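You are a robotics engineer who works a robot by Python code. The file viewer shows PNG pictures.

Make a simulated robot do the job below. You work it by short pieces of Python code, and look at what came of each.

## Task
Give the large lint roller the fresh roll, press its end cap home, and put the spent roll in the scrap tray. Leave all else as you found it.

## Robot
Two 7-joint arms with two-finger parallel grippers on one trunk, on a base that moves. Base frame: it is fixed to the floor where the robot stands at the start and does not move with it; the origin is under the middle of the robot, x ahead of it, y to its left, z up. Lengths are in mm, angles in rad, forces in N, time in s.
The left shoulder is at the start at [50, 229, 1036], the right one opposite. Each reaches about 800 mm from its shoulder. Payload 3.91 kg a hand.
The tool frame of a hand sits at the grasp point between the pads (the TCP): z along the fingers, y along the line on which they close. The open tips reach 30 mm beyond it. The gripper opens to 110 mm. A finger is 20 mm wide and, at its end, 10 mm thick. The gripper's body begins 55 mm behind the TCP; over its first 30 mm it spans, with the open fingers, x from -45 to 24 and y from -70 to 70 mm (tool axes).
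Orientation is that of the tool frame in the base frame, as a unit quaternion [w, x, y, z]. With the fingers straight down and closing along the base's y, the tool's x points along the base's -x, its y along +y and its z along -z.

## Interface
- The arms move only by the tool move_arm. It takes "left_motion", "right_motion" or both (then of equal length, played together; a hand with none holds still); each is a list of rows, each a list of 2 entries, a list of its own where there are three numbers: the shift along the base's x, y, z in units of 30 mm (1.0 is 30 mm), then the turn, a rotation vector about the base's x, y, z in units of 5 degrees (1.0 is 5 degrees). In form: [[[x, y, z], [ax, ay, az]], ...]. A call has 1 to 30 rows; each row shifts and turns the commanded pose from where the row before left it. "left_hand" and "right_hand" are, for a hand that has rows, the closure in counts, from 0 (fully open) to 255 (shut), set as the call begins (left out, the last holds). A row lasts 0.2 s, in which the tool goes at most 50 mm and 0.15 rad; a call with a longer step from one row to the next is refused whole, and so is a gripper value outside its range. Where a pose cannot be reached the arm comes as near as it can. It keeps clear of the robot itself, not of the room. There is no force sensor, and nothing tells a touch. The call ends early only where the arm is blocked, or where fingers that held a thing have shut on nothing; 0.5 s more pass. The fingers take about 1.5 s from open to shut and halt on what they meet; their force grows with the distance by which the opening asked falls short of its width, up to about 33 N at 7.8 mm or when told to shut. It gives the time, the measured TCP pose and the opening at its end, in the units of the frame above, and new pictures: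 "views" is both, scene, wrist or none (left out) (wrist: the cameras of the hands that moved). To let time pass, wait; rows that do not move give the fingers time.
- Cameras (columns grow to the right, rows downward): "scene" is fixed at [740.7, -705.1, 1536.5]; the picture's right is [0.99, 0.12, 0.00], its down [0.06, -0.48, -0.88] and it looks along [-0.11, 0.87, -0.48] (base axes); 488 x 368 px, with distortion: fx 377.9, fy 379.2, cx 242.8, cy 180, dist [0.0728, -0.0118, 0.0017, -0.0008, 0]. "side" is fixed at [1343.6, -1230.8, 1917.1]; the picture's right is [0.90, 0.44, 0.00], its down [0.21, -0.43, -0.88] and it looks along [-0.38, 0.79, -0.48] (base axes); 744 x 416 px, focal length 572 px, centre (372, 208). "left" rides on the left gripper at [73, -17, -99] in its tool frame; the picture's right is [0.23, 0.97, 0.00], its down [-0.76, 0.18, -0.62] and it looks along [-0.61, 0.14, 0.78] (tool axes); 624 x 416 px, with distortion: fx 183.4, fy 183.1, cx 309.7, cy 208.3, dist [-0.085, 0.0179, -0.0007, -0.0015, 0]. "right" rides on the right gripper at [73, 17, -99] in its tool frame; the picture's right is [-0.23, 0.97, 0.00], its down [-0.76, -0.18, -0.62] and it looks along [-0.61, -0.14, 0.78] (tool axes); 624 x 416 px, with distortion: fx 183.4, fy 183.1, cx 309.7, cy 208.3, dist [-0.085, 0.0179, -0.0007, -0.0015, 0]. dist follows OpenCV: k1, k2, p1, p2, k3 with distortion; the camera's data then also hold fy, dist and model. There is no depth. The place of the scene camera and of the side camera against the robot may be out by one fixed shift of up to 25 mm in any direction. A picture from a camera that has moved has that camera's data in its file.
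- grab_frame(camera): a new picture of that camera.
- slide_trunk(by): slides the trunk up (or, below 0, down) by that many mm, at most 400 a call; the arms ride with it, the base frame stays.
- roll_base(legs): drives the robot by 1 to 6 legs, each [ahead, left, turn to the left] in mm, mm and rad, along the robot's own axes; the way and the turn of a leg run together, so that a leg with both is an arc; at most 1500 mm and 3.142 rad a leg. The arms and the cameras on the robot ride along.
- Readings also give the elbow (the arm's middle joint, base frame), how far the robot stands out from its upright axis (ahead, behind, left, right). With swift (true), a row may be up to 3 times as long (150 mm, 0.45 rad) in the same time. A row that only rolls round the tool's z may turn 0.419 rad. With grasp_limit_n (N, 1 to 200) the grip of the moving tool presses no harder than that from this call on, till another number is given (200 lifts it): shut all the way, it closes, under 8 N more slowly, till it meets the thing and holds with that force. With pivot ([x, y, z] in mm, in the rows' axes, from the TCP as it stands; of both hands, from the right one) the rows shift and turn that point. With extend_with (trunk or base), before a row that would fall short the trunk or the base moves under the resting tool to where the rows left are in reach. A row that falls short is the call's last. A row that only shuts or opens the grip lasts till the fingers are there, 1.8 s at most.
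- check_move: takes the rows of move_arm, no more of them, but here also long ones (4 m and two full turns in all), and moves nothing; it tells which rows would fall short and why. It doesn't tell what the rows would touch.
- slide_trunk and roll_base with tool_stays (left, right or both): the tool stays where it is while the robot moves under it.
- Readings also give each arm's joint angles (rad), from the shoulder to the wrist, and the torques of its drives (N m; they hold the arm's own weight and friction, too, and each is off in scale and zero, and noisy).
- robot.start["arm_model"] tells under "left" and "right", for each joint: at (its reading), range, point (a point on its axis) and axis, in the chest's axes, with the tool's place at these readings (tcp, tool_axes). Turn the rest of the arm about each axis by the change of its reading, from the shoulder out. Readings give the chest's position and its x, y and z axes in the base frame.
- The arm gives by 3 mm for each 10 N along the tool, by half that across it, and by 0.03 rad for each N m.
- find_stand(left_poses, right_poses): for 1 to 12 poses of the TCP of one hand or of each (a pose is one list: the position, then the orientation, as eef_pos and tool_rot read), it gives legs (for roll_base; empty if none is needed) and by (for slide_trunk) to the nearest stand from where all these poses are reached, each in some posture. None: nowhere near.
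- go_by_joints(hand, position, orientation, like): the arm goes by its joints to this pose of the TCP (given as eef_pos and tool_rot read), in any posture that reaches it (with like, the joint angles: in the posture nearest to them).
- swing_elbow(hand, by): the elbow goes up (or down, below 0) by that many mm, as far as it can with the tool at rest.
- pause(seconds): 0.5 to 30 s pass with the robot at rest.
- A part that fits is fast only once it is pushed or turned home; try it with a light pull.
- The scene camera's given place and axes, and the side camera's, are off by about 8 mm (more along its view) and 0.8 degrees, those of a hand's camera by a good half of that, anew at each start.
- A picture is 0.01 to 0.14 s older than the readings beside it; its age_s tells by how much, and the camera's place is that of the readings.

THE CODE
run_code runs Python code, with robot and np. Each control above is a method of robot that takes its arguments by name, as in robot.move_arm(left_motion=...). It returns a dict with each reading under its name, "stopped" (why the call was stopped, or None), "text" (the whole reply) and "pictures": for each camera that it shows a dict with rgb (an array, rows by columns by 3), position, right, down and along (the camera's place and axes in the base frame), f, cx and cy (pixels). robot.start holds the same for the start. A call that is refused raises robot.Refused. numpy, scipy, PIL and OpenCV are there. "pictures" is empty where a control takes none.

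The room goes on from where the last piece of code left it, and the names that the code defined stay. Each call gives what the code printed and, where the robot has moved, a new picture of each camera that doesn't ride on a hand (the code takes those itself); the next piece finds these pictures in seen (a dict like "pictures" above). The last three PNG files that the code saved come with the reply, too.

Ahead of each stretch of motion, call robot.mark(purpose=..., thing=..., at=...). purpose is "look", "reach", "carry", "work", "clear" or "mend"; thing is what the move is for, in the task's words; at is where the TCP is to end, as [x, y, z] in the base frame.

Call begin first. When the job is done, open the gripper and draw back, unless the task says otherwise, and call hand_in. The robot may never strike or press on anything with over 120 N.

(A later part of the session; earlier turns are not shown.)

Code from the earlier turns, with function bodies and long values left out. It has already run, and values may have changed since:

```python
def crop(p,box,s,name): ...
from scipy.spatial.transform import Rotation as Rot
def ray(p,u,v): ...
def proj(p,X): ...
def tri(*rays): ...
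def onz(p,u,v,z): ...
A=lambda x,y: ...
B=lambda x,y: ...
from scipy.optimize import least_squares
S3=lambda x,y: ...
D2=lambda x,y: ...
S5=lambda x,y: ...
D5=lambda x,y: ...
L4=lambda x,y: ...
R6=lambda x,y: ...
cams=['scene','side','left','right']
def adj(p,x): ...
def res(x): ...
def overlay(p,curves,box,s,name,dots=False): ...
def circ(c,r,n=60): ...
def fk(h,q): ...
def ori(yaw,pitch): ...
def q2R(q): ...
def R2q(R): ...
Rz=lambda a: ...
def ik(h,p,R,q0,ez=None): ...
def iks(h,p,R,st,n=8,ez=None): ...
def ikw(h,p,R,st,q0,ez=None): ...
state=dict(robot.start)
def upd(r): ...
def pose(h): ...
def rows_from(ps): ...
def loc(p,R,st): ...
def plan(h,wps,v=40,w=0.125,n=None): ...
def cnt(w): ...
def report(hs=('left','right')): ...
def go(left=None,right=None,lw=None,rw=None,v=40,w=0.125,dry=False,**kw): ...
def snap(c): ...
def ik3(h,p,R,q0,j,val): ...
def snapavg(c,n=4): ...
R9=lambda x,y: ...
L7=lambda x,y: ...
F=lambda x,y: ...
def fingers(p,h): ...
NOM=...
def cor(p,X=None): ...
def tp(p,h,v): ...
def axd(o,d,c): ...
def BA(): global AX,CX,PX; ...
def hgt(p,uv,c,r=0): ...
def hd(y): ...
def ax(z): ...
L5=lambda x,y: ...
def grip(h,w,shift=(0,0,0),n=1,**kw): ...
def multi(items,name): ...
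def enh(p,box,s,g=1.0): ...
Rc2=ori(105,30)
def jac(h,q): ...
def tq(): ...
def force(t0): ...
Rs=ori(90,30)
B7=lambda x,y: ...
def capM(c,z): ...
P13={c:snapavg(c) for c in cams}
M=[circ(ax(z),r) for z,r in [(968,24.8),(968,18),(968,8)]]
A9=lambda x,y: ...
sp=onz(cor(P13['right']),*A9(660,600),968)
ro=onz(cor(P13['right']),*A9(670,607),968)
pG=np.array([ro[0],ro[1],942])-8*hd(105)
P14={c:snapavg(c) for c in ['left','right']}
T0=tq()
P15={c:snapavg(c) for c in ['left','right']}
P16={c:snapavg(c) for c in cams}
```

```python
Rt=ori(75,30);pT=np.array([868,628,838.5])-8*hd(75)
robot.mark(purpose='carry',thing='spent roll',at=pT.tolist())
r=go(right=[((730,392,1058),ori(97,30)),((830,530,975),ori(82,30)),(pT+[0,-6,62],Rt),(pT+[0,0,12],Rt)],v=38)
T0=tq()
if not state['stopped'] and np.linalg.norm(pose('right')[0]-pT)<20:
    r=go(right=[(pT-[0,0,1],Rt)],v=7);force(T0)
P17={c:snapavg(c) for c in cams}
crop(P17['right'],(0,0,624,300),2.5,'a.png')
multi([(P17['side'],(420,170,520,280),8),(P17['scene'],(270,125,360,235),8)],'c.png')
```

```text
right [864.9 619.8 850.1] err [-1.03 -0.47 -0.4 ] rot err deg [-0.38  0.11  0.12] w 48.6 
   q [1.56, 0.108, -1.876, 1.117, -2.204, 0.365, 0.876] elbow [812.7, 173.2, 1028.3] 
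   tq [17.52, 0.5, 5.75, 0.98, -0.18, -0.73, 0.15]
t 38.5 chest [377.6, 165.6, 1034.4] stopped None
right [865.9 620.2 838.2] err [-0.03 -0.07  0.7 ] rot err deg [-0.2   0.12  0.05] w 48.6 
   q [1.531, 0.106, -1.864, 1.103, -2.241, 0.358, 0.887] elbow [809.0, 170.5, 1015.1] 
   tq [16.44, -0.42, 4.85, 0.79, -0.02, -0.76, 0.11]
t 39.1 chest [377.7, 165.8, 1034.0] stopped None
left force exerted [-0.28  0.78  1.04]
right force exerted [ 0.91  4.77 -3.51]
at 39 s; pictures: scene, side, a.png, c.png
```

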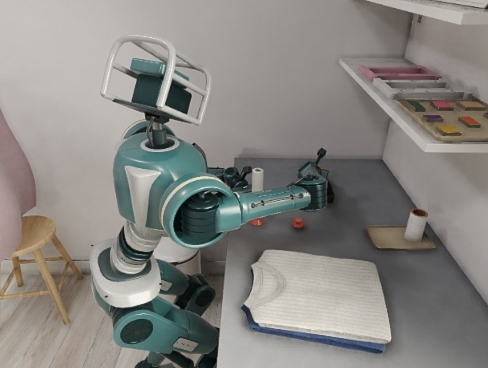

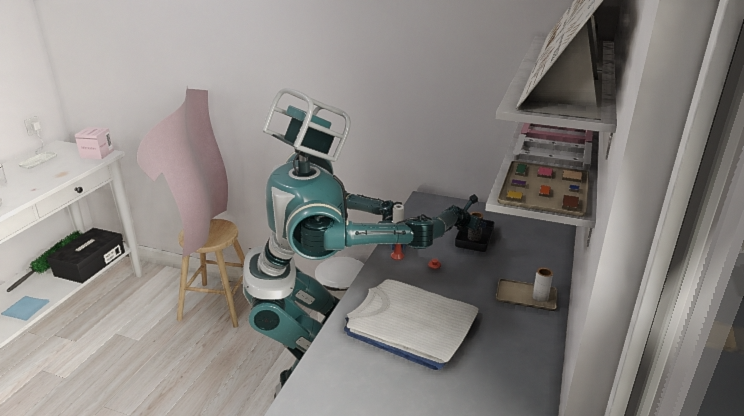

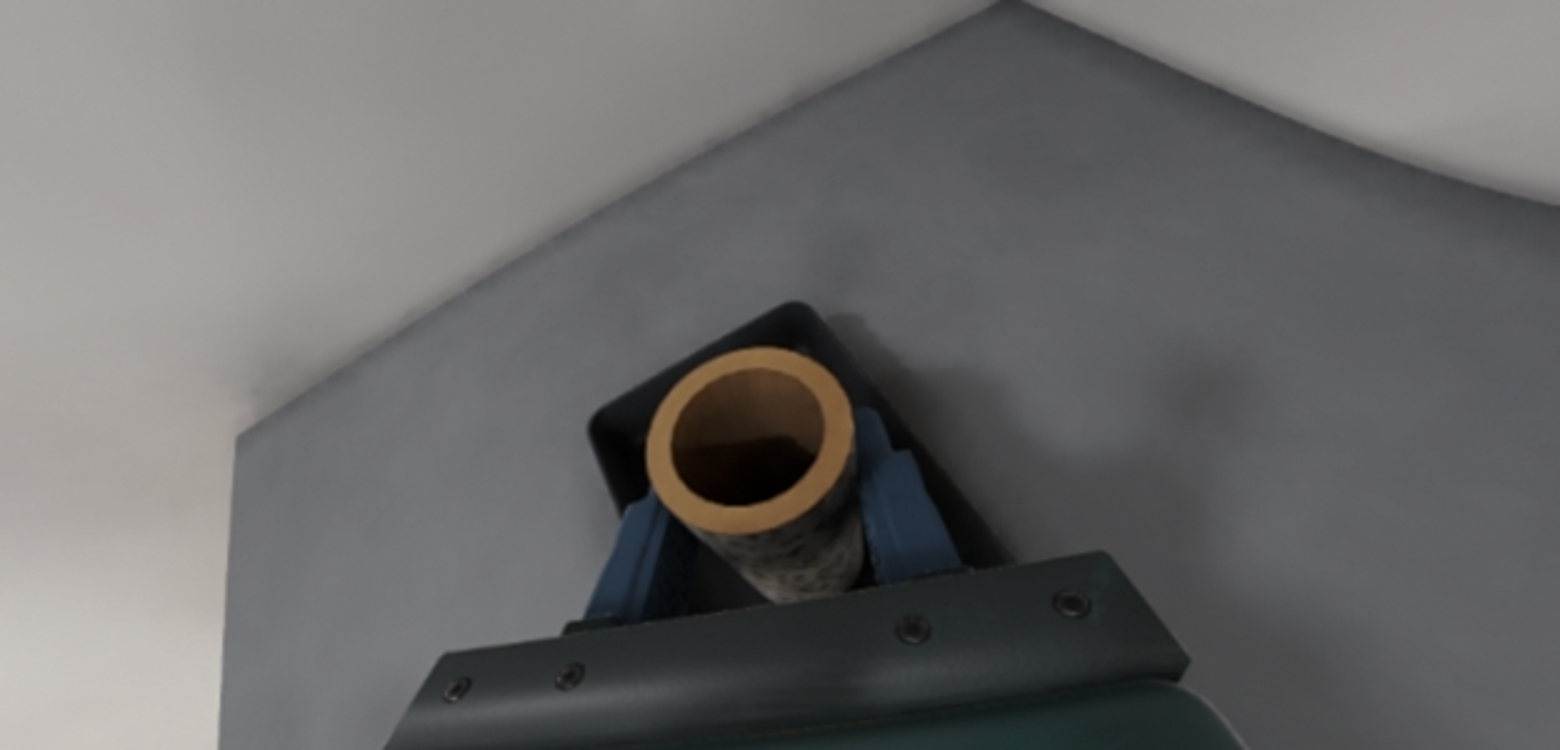

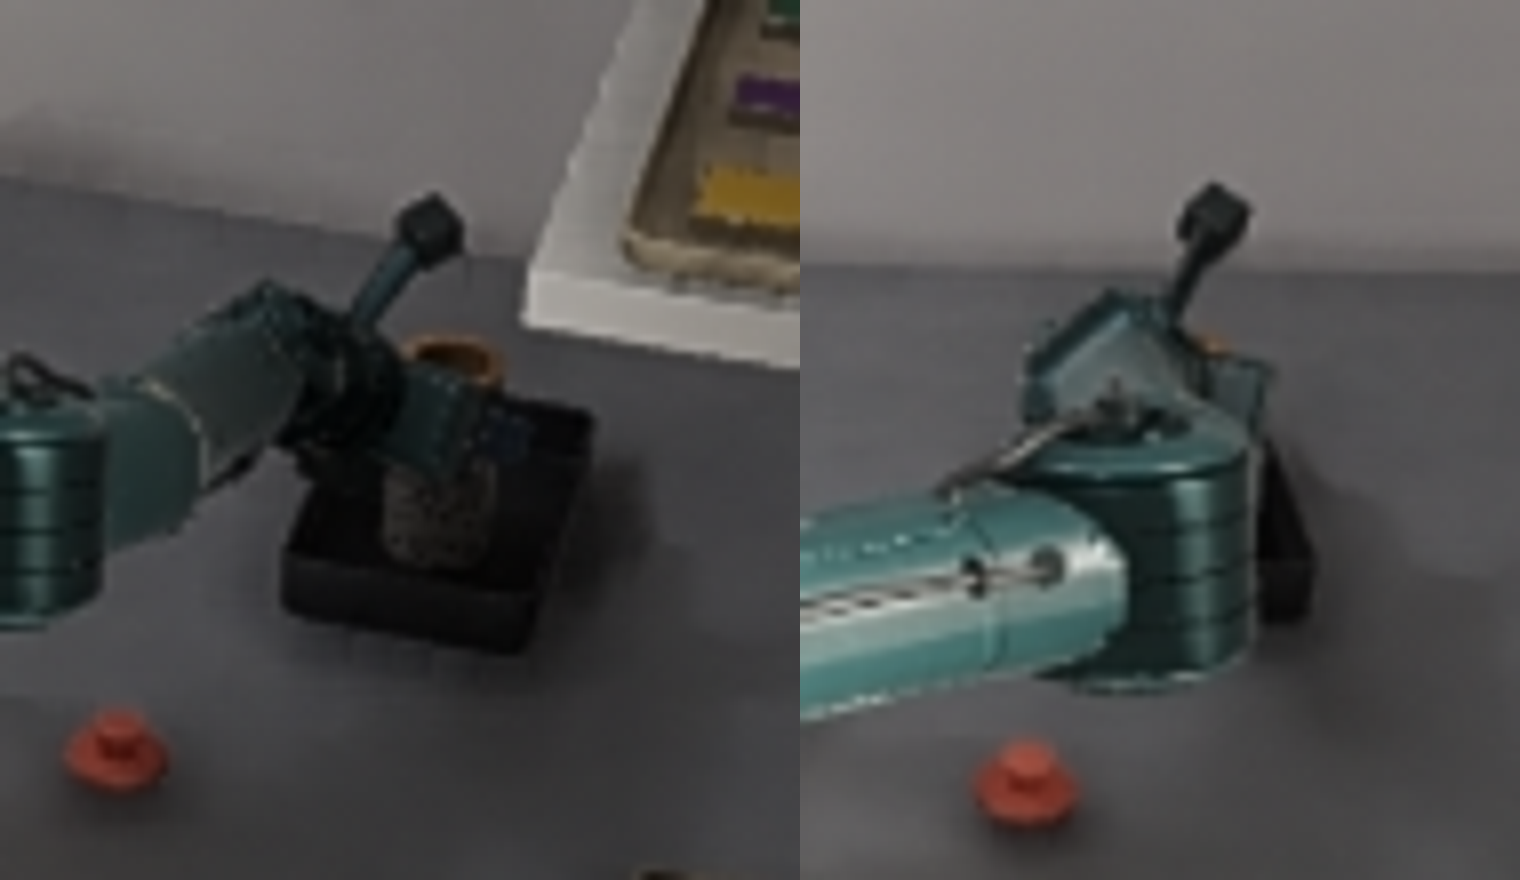

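```python
robot.mark(purpose='clear',thing='spent roll',at=(pT-70*Rt[:,2]).tolist())
grip('right',80,n=1)
Rf=ori(35,30);FR=np.array([1174,365.5,838.]);pF=FR-9.5*hd(35)
robot.mark(purpose='reach',thing='fresh roll',at=pF.tolist())
r=go(right=[(pT-70*Rt[:,2],Rt),((880,470,900),ori(65,30)),((990,350,895),ori(45,30)),(pF-62*Rf[:,2],Rf)],v=38)
P18={c:snapavg(c) for c in cams}
M=[circ([FR[0],FR[1],z],r) for z,r in [(862.5,26),(862.5,19),(762,26)]]
overlay(cor(P18['right']),M,(220,70,400,250),6,'a.png')
multi([(P18['side'],(420,170,580,320),6)],'c.png')
```

```text
right [864.9 620.5 836.8] err [-1.03  0.23 -0.7 ] rot err deg [-0.2   0.12  0.05] w 79.5 
   q [1.527, 0.105, -1.864, 1.101, -2.243, 0.358, 0.887] elbow [811.1, 172.0, 1016.8] 
   tq [17.41, 0.24, 5.21, 0.99, -0.16, -0.73, 0.13]
t 39.9 chest [377.7, 165.9, 1034.0] stopped None
right [1122.   329.4  869.2] err [-0.23  0.15  0.2 ] rot err deg [0.15 0.24 0.47] w 79.5 
   q [1.553, 0.789, -1.775, 1.36, -2.478, 0.602, 1.154] elbow [857.5, -30.0, 1026.1] 
   tq [15.18, 0.94, 5.98, 1.42, -0.46, -0.63, 0.17]
t 43.3 chest [377.8, 165.9, 1034.9] stopped None
at 43 s; pictures: scene, side, a.png, c.png
```

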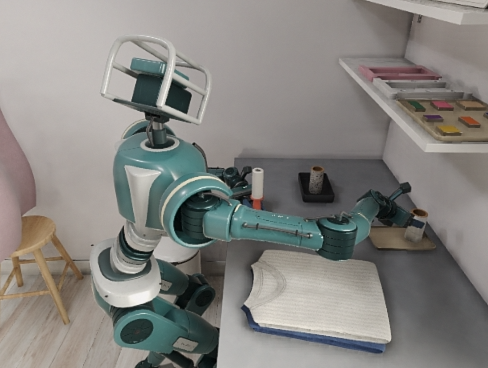

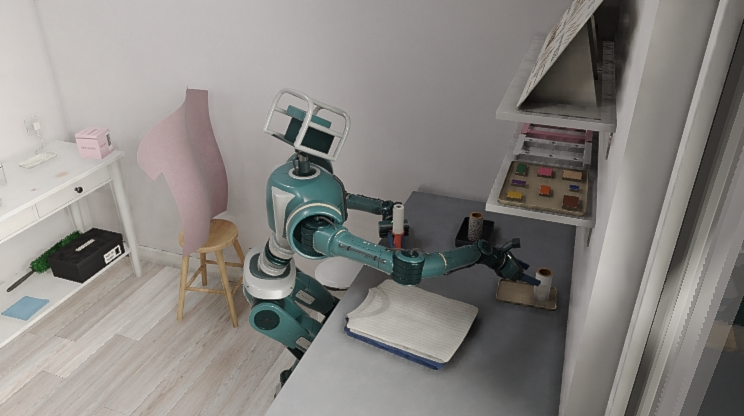

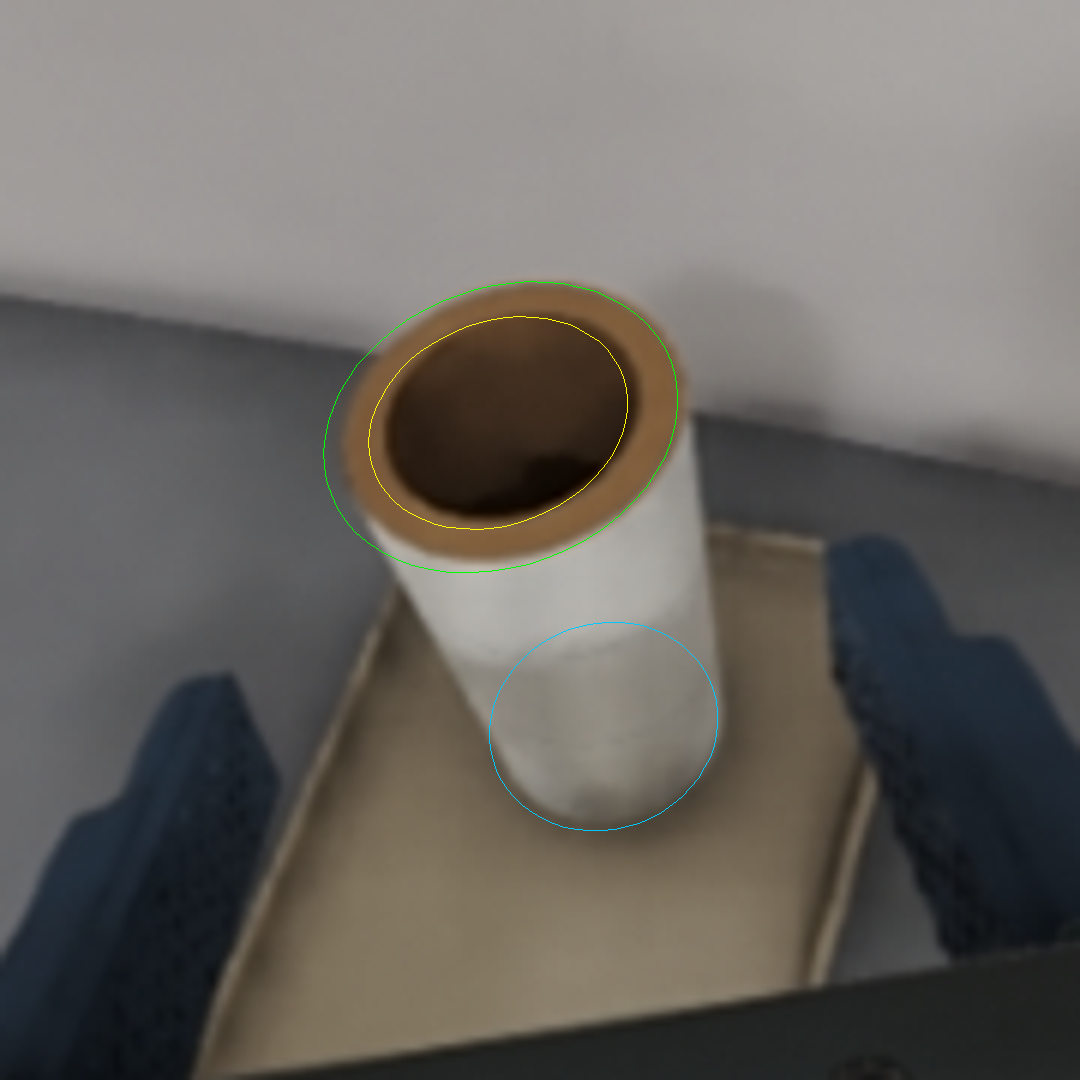

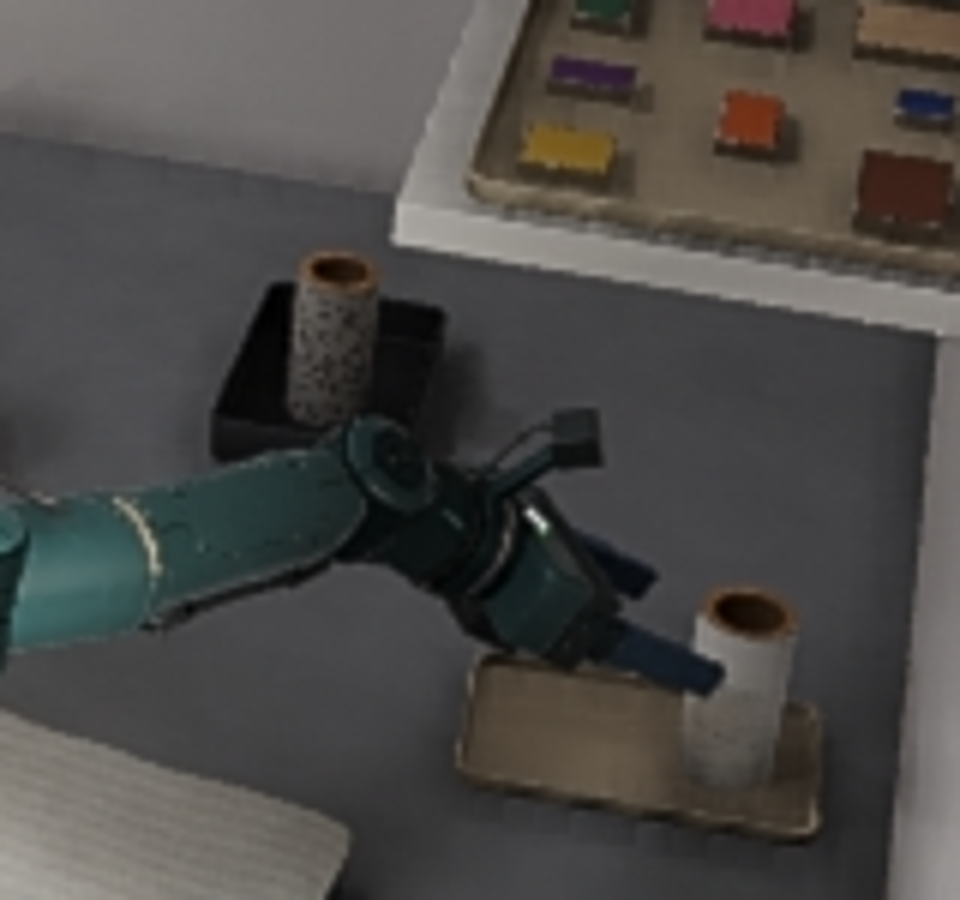

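```python
from scipy.ndimage import map_coordinates,gaussian_filter1d
def edges(p,c,r,span=2.5,sign=0,ang=None,ch=None):
    q=cor(p);im=p['rgb'].astype(float);g=im.mean(2) if ch is None else im@np.array(ch)
    out=[];rr=np.arange(r-span,r+span,.1)
    for t in (np.radians(np.arange(0,360,6)) if ang is None else np.radians(ang)):
        X=np.array(c)+rr[:,None]*np.array([np.cos(t),np.sin(t),0]);uv=proj(q,X)
        v=gaussian_filter1d(map_coordinates(g,[uv[:,1],uv[:,0]],order=1),4,order=1,mode='nearest')
        v=np.abs(v) if sign==0 else v*sign;k=np.argmax(v)
        if 2<k<len(rr)-3 and v[k]>.3:out.append(X[k])
    return np.array(out)
def fitc(p,c,r,span=2.5,**kw):
    c=np.array(c,float)
    for it in range(3):
        E=edges(p,c,r,span if it==0 else min(span,1.8),**kw)
        s=least_squares(lambda x:np.linalg.norm(E[:,:2]-x[:2],axis=1)-x[2],[c[0],c[1],r],loss='soft_l1',f_scale=.2)
        c[:2]=s.x[:2];r=s.x[2]
    return c,round(r,2),len(E),round(float(np.median(abs(s.fun))),2)
def intool(p,X):t,R=p['tcp']['right'];return R.T@(np.array(X)-t)
for n,p,z in [('P13',P13['right'],968),('P14',P14['right'],968),('P15',P15['right'],968)]:
    print(n,'hole',fitc(p,[651.6,382.9,z],8.5,sign=1),'roll outer',fitc(p,[652,382,z],25,sign=-1,ch=(1,0,-1)))
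f=fitc(P16['right'],[652,382,968+118.3],18.7,sign=1);print('P16 inner',f,intool(P16['right'],f[0]),fitc(P16['right'],f[0],25,sign=-1,ch=(1,0,-1)))
refTop=intool(P16['right'],f[0])
for z in [860,863,866]:print(fitc(P18['right'],[1176,364,z],18.7,sign=1),fitc(P18['right'],[1176,364,z],25.4,sign=-1,ch=(1,0,-1)))
```

```text
P13 hole (array([651.43, 382.86, 968.  ]), np.float64(8.46), 60, 0.11) roll outer (array([651.92, 383.29, 968.  ]), np.float64(24.8), 60, 0.1)
P14 hole (array([653.17, 383.27, 968.  ]), np.float64(8.5), 60, 0.09) roll outer (array([653.48, 383.9 , 968.  ]), np.float64(24.62), 60, 0.1)
P15 hole (array([653.41, 382.56, 968.  ]), np.float64(8.47), 60, 0.08) roll outer (array([652.68, 382.69, 968.  ]), np.float64(24.6), 60, 0.1)
P16 inner (array([ 652.02,  383.33, 1086.3 ]), np.float64(18.52), 60, 0.09) [27.26  0.97 -3.09] (array([ 652.12,  383.13, 1086.3 ]), np.float64(24.82), 60, 0.1)
(array([1177.49,  365.86,  860.  ]), np.float64(19.05), 60, 0.09) (array([1177.09,  365.69,  860.  ]), np.float64(25.39), 60, 0.1)
(array([1175.41,  363.9 ,  863.  ]), np.float64(18.58), 60, 0.1) (array([1175.05,  363.73,  863.  ]), np.float64(24.77), 60, 0.09)
(array([1176.39,  363.48,  866.  ]), np.float64(20.84), 49, 0.51) (array([1172.98,  361.79,  866.  ]), np.float64(24.16), 60, 0.08)
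at 43 s; pictures: none, as the robot has not moved
```

```python
pF=np.array([1175.2,363.8,863])-Rf@refTop
r=go(right=[(pF,Rf)],v=18)
p=snapavg('right');f=fitc(p,[1175.2,363.8,863],18.55,sign=1);d=intool(p,f[0])-refTop;print(f,d)
if abs(d[1])<2.5:
    grip('right',0,n=1,grasp_limit_n=25)
P19={c:snapavg(c) for c in ['right','side']}
f=fitc(P19['right'],[1175.2,363.8,863],18.55,sign=1);print(f,intool(P19['right'],f[0])-refTop)
multi([(P16['right'],(230,100,390,250),5),(P19['right'],(230,100,390,250),5)],'a.png')
```

```text
right [1166.5  356.6  839.1] err [ 0.83 -1.71  1.25] rot err deg [ 0.09  0.18 -0.12] w 79.5 
   q [1.485, 0.595, -1.785, 0.991, -2.349, 0.445, 1.019] elbow [856.8, 30.9, 1006.4] 
   tq [17.04, 0.78, 5.04, 0.9, -0.28, -0.6, 0.21]
t 44.8 chest [377.8, 165.9, 1034.9] stopped None
(array([1175.24,  364.  ,  863.  ]), np.float64(18.63), 60, 0.09) [-0.86 -2.11  0.97]
right [1166.5  356.5  839.1] err [ 0.83 -1.81  1.25] rot err deg [ 0.09  0.18 -0.12] w 48.8 
   q [1.485, 0.595, -1.785, 0.991, -2.351, 0.447, 1.021] elbow [856.8, 30.9, 1006.4] 
   tq [17.36, 0.67, 4.85, 0.91, -0.21, -0.63, 0.14]
t 46.3 chest [377.7, 165.9, 1034.9] stopped None
(array([1175.  ,  363.74,  863.  ]), np.float64(18.6), 60, 0.09) [-1.01 -2.12  0.72]
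at 46 s; pictures: scene, side, a.png
```

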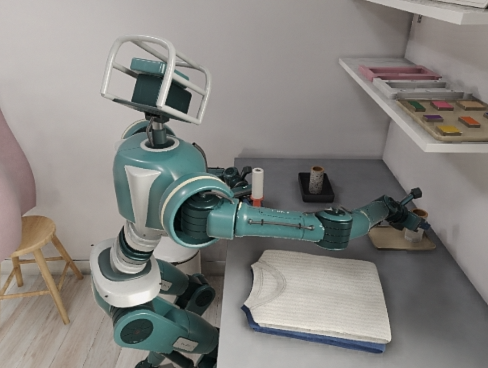

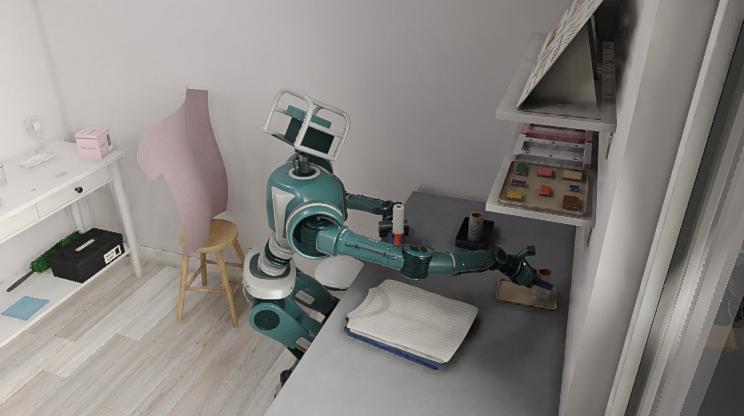

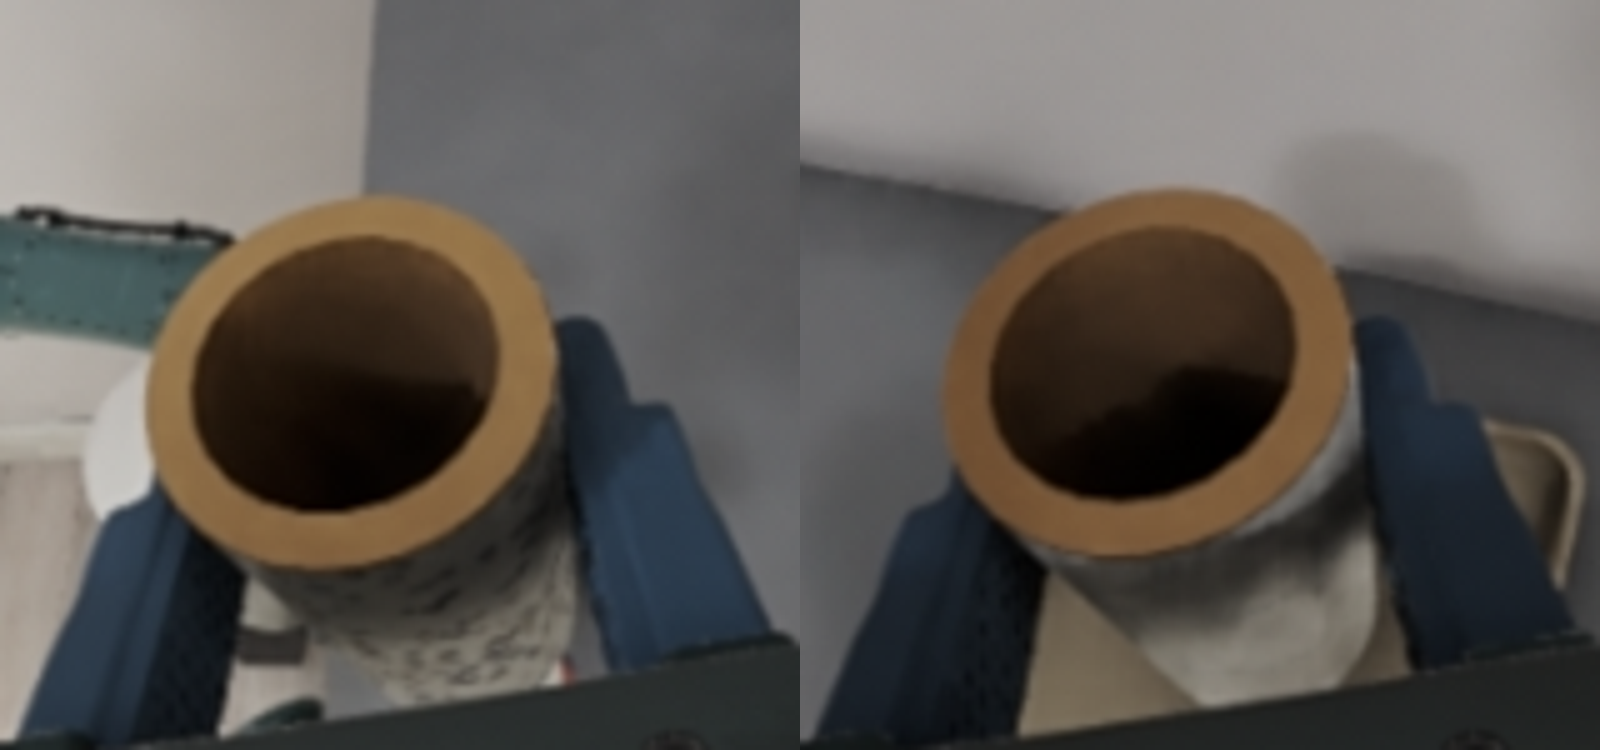

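```python
pA=np.array([654.5,371.6,1056])
robot.mark(purpose='carry',thing='fresh roll',at=[654.5,371.6,943])
r=go(right=[(pF+[-6,-4,35],Rf),((1000,335,940),ori(52,30)),((790,350,1050),ori(88,30)),((720,362,1060),ori(99,30)),(pA,Rc2)],v=38);report(['left'])
P20={c:snapavg(c) for c in cams}
def camtcp(p):
    c=p['cam'];Rc_=np.stack([p['right'],p['down'],p['along']],1);R=Rot.from_matrix(Rc_@np.linalg.inv(NOM[c][1])).as_matrix()
    return p['position']-R@NOM[c][0],R
for n,p in [('13',P13),('14',P14),('15',P15),('16',P16),('19',P19),('20',P20)]:
    t,R=camtcp(p['right']);print(n,t,t-p['right']['tcp']['right'][0],np.degrees(Rot.from_matrix(R@p['right']['tcp']['right'][1].T).as_rotvec()))
multi([(P16['right'],(230,100,390,250),5),(P20['right'],(230,100,390,250),5)],'a.png')
multi([(P16['left'],(200,0,470,250),3),(P20['left'],(200,0,470,250),3)],'b.png')
multi([(P16['scene'],(235,140,285,195),14),(P20['scene'],(235,140,285,195),14)],'c.png')
```

```text
right [ 654.4  371.2 1055.7] err [-0.1 -0.4 -0.3] rot err deg [ 0.09 -0.1   0.13] w 48.8 
   q [2.068, 0.822, -1.621, 2.327, -1.541, 0.581, 0.503] elbow [833.7, -54.6, 1143.9] 
   tq [9.52, -0.86, 4.97, -1.5, -0.1, -1.1, 0.15]
t 50.4 chest [376.7, 166.6, 1035.0] stopped None
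left [646.5 389.7 815.8] err [-1.21 -0.77 -0.59] rot err deg [-0.2  -0.01 -0.23] w 27.6 
   q [0.339, 0.754, -0.731, 2.039, 1.96, -0.787, 1.963] elbow [248.6, 602.4, 817.0] 
   tq [6.61, 3.19, 3.98, 3.94, 0.61, 0.32, 0.07]
t 50.4 chest [376.7, 166.6, 1035.0] stopped None
13 [ 659.3   360.02 1009.5 ] [-0.   -0.38 -0.1 ] [-0.16  0.11  0.1 ]
14 [654.57 374.65 942.88] [ 1.27  2.05 -0.22] [-0.07  0.15  0.09]
15 [655.29 373.91 942.77] [ 1.69  1.21 -0.13] [-0.15 -0.    0.03]
16 [ 655.02  373.85 1062.16] [1.02 1.45 0.96] [-0.17  0.03 -0.16]
19 [1166.05  356.93  838.62] [-0.45  0.43 -0.48] [ 0.04  0.12 -0.08]
20 [ 654.86  372.54 1056.69] [0.46 1.34 0.99] [ 0.02  0.17 -0.14]
at 50 s; pictures: scene, side, a.png, b.png, c.png
```

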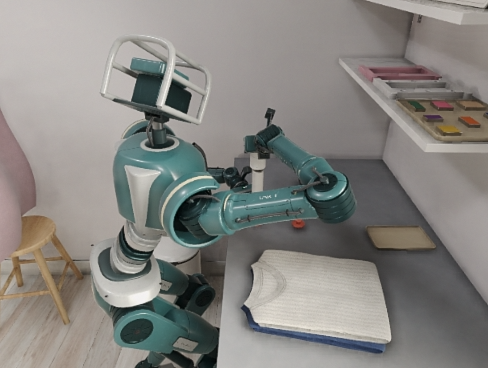

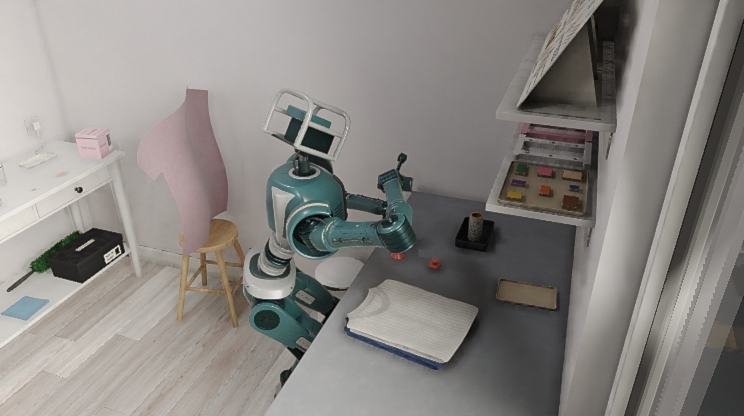

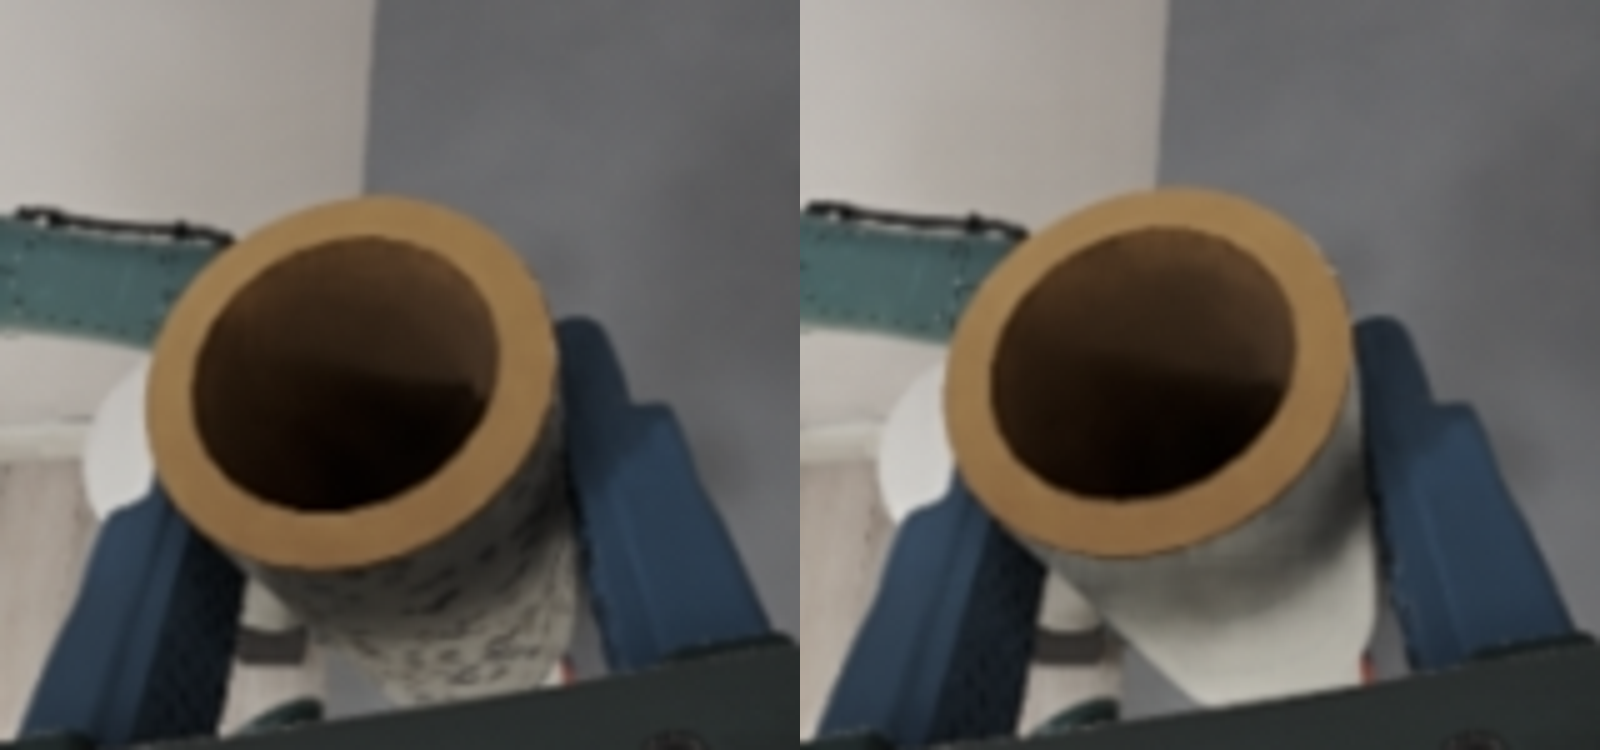

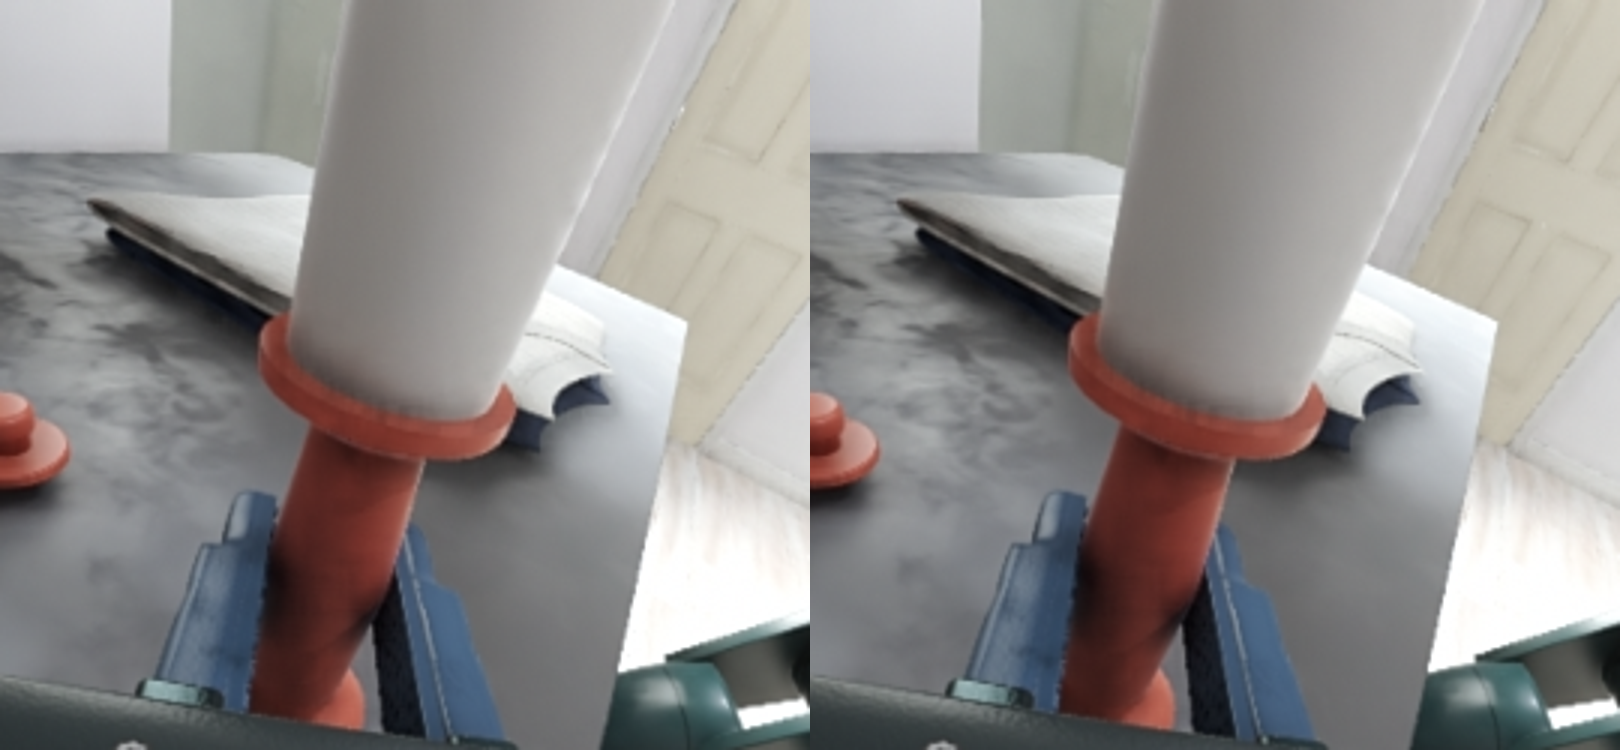

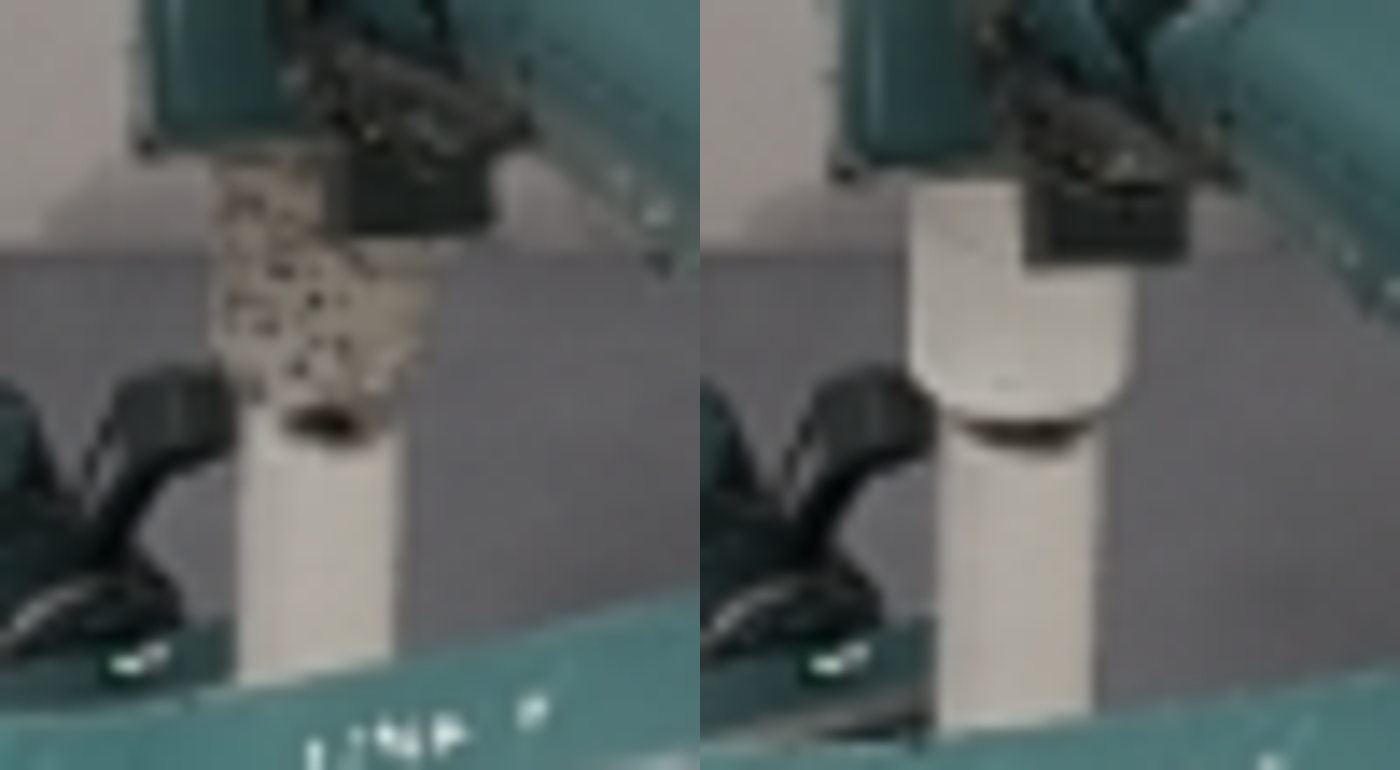

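```python
T0=tq()
r=go(right=[(pA-[0,0,20],Rc2)],v=6);force(T0)
P21={c:snapavg(c) for c in cams}
multi([(P20['right'],(230,100,390,250),5),(P21['right'],(230,100,390,250),5)],'a.png')
multi([(P20['left'],(200,0,470,250),3),(P21['left'],(200,0,470,250),3)],'b.png')
multi([(P20['scene'],(235,140,285,195),14),(P21['scene'],(235,140,285,195),14)],'c.png')
```

```text
right [ 654.5  371.2 1035.7] err [ 0.  -0.4 -0.3] rot err deg [ 0.14 -0.13  0.21] w 48.8 
   q [2.051, 0.824, -1.677, 2.354, -1.642, 0.539, 0.555] elbow [835.4, -52.8, 1138.3] 
   tq [9.26, -1.15, 4.85, -1.07, -0.1, -0.89, 0.16]
t 51.9 chest [376.7, 166.7, 1034.6] stopped None
left force exerted [ 0.86  0.08 -0.09]
right force exerted [ 0.04 -0.9  -0.78]
at 52 s; pictures: scene, side, a.png, b.png, c.png
```

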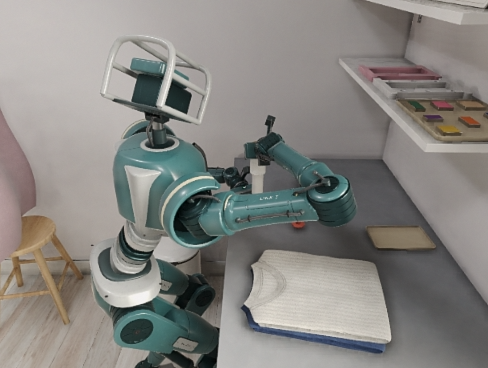

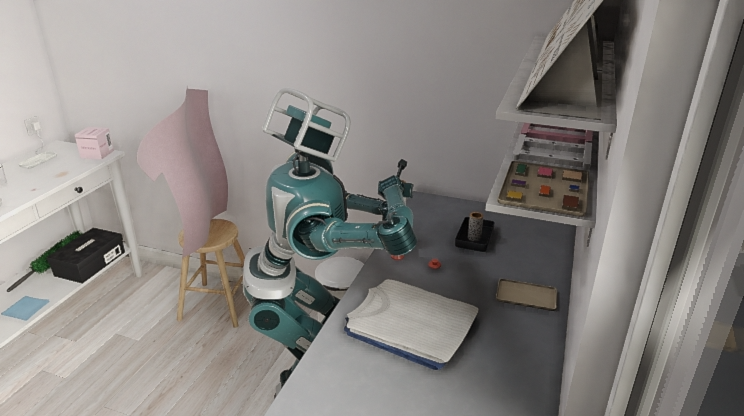

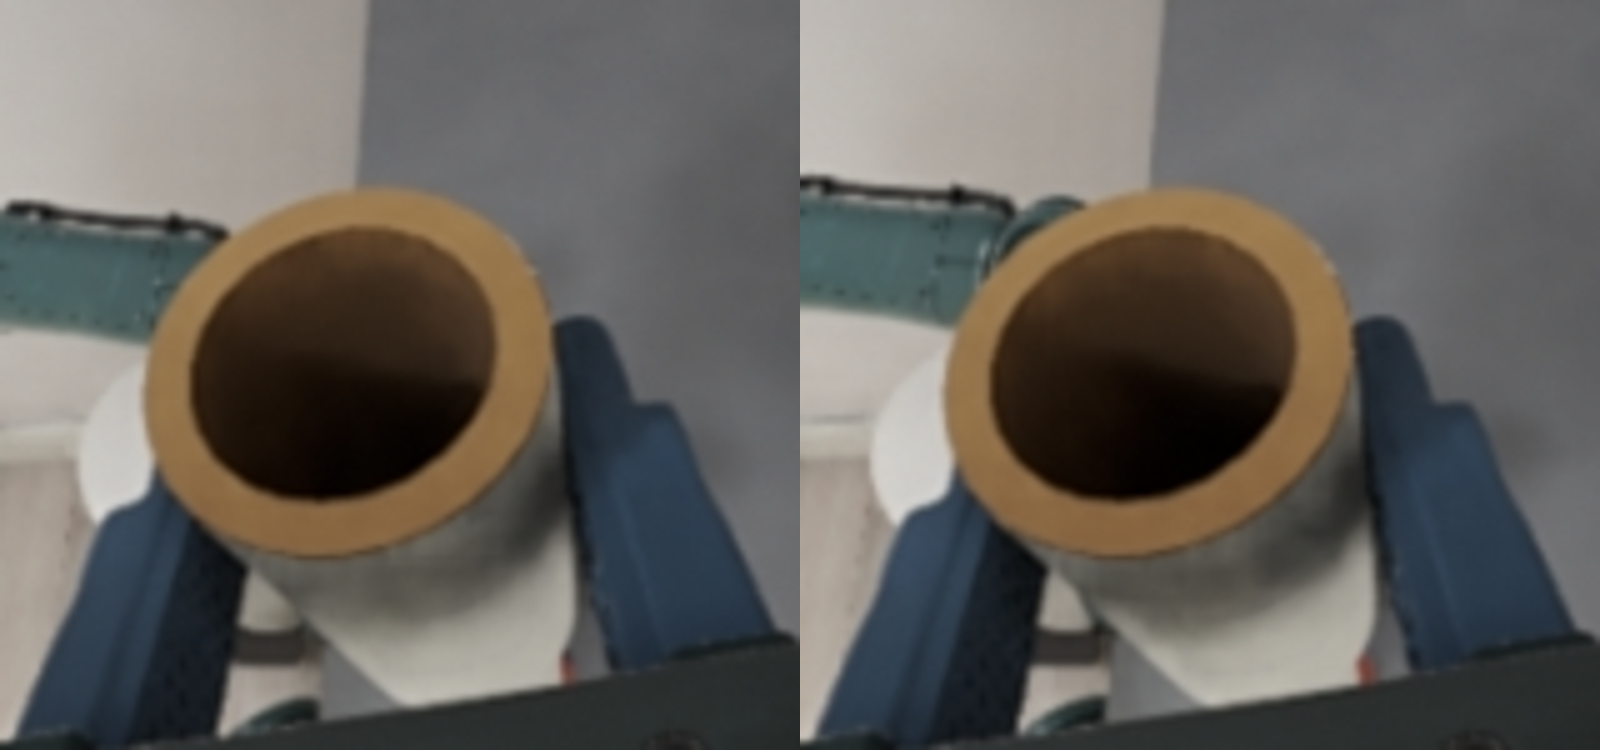

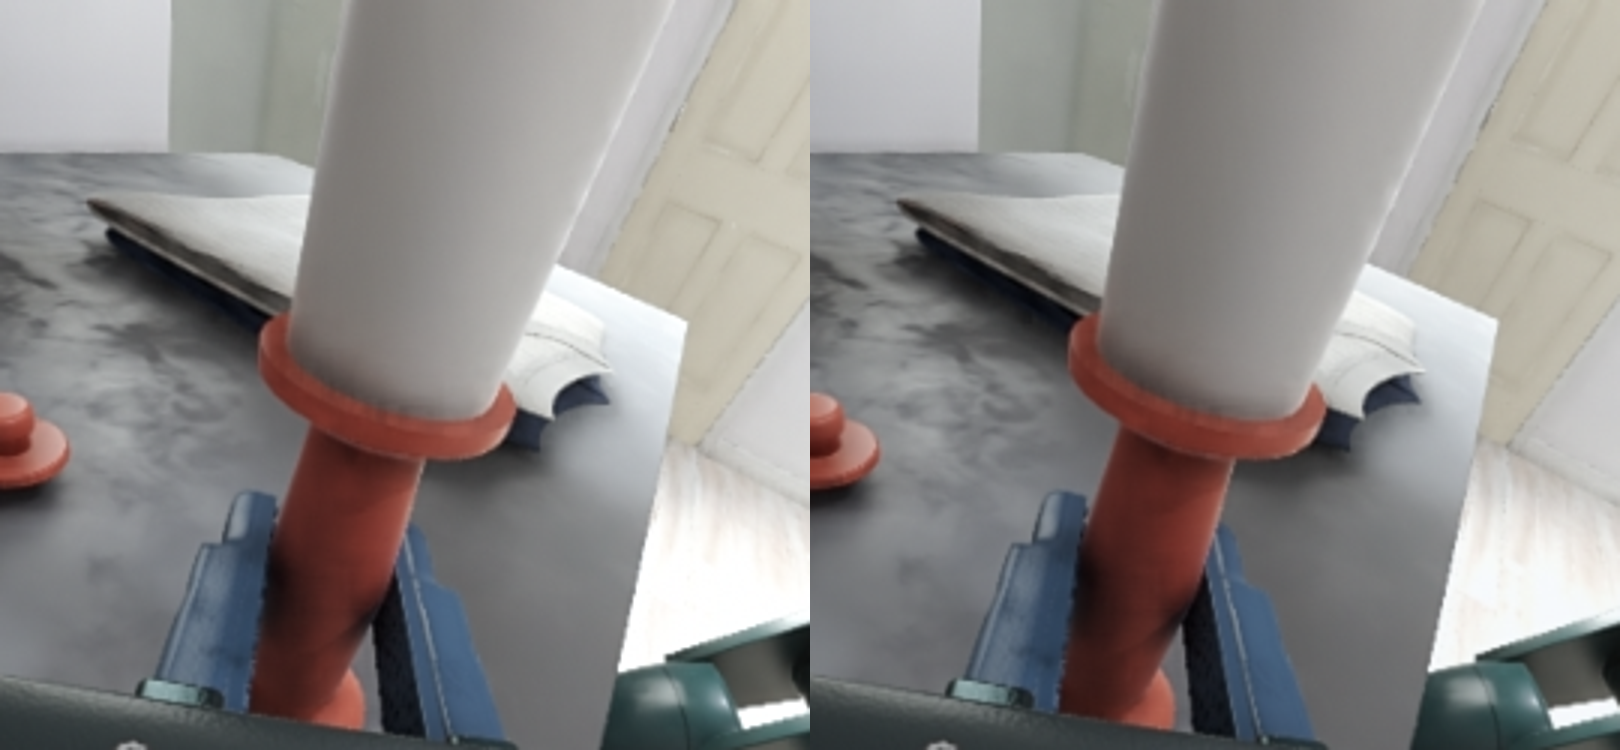

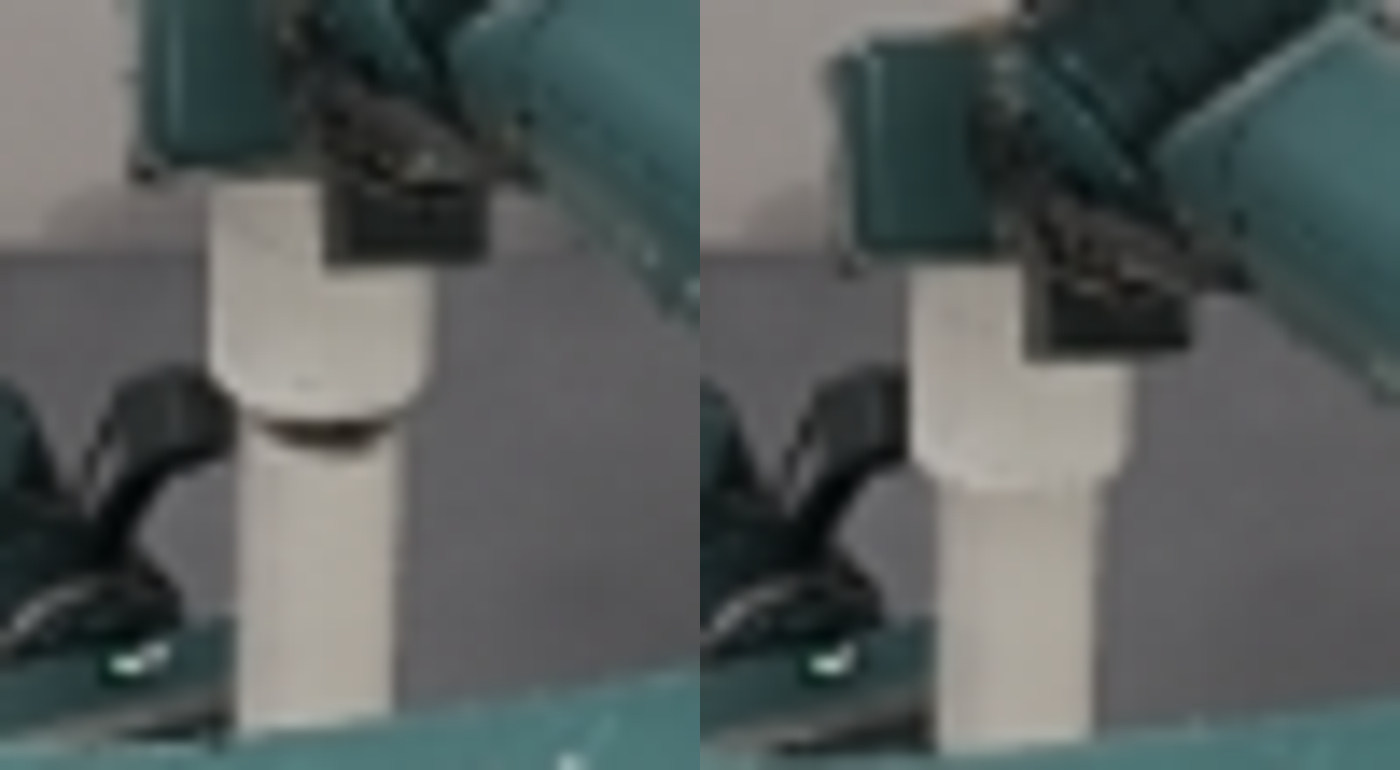

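```python
r=go(right=[((654.5,371.6,942.8),Rc2)],v=14);report(['left'])
P22={c:snapavg(c) for c in cams}
multi([(P15['right'],(230,100,390,250),5),(P22['right'],(230,100,390,250),5)],'a.png')
multi([(P15['left'],(200,0,470,250),3),(P22['left'],(200,0,470,250),3)],'b.png')
```

```text
right [655.8 371.4 942.6] err [ 1.3 -0.2 -0.2] rot err deg [0.07 0.04 0.21] w 48.8 
   q [1.756, 0.824, -1.754, 2.417, -2.173, 0.515, 0.764] elbow [855.3, -39.8, 1074.2] 
   tq [9.81, 0.19, 5.04, 1.64, -0.07, -0.79, 0.12]
t 54.0 chest [376.8, 166.7, 1034.8] stopped None
left [646.5 389.5 816. ] err [-1.21 -0.97 -0.39] rot err deg [-0.13 -0.22 -0.25] w 27.6 
   q [0.34, 0.756, -0.733, 2.04, 1.957, -0.787, 1.965] elbow [247.1, 601.9, 817.0] 
   tq [6.52, 3.39, 4.12, 3.39, 0.74, 0.4, 0.12]
t 54.0 chest [376.8, 166.7, 1034.8] stopped None
at 54 s; pictures: scene, side, a.png, b.png
```

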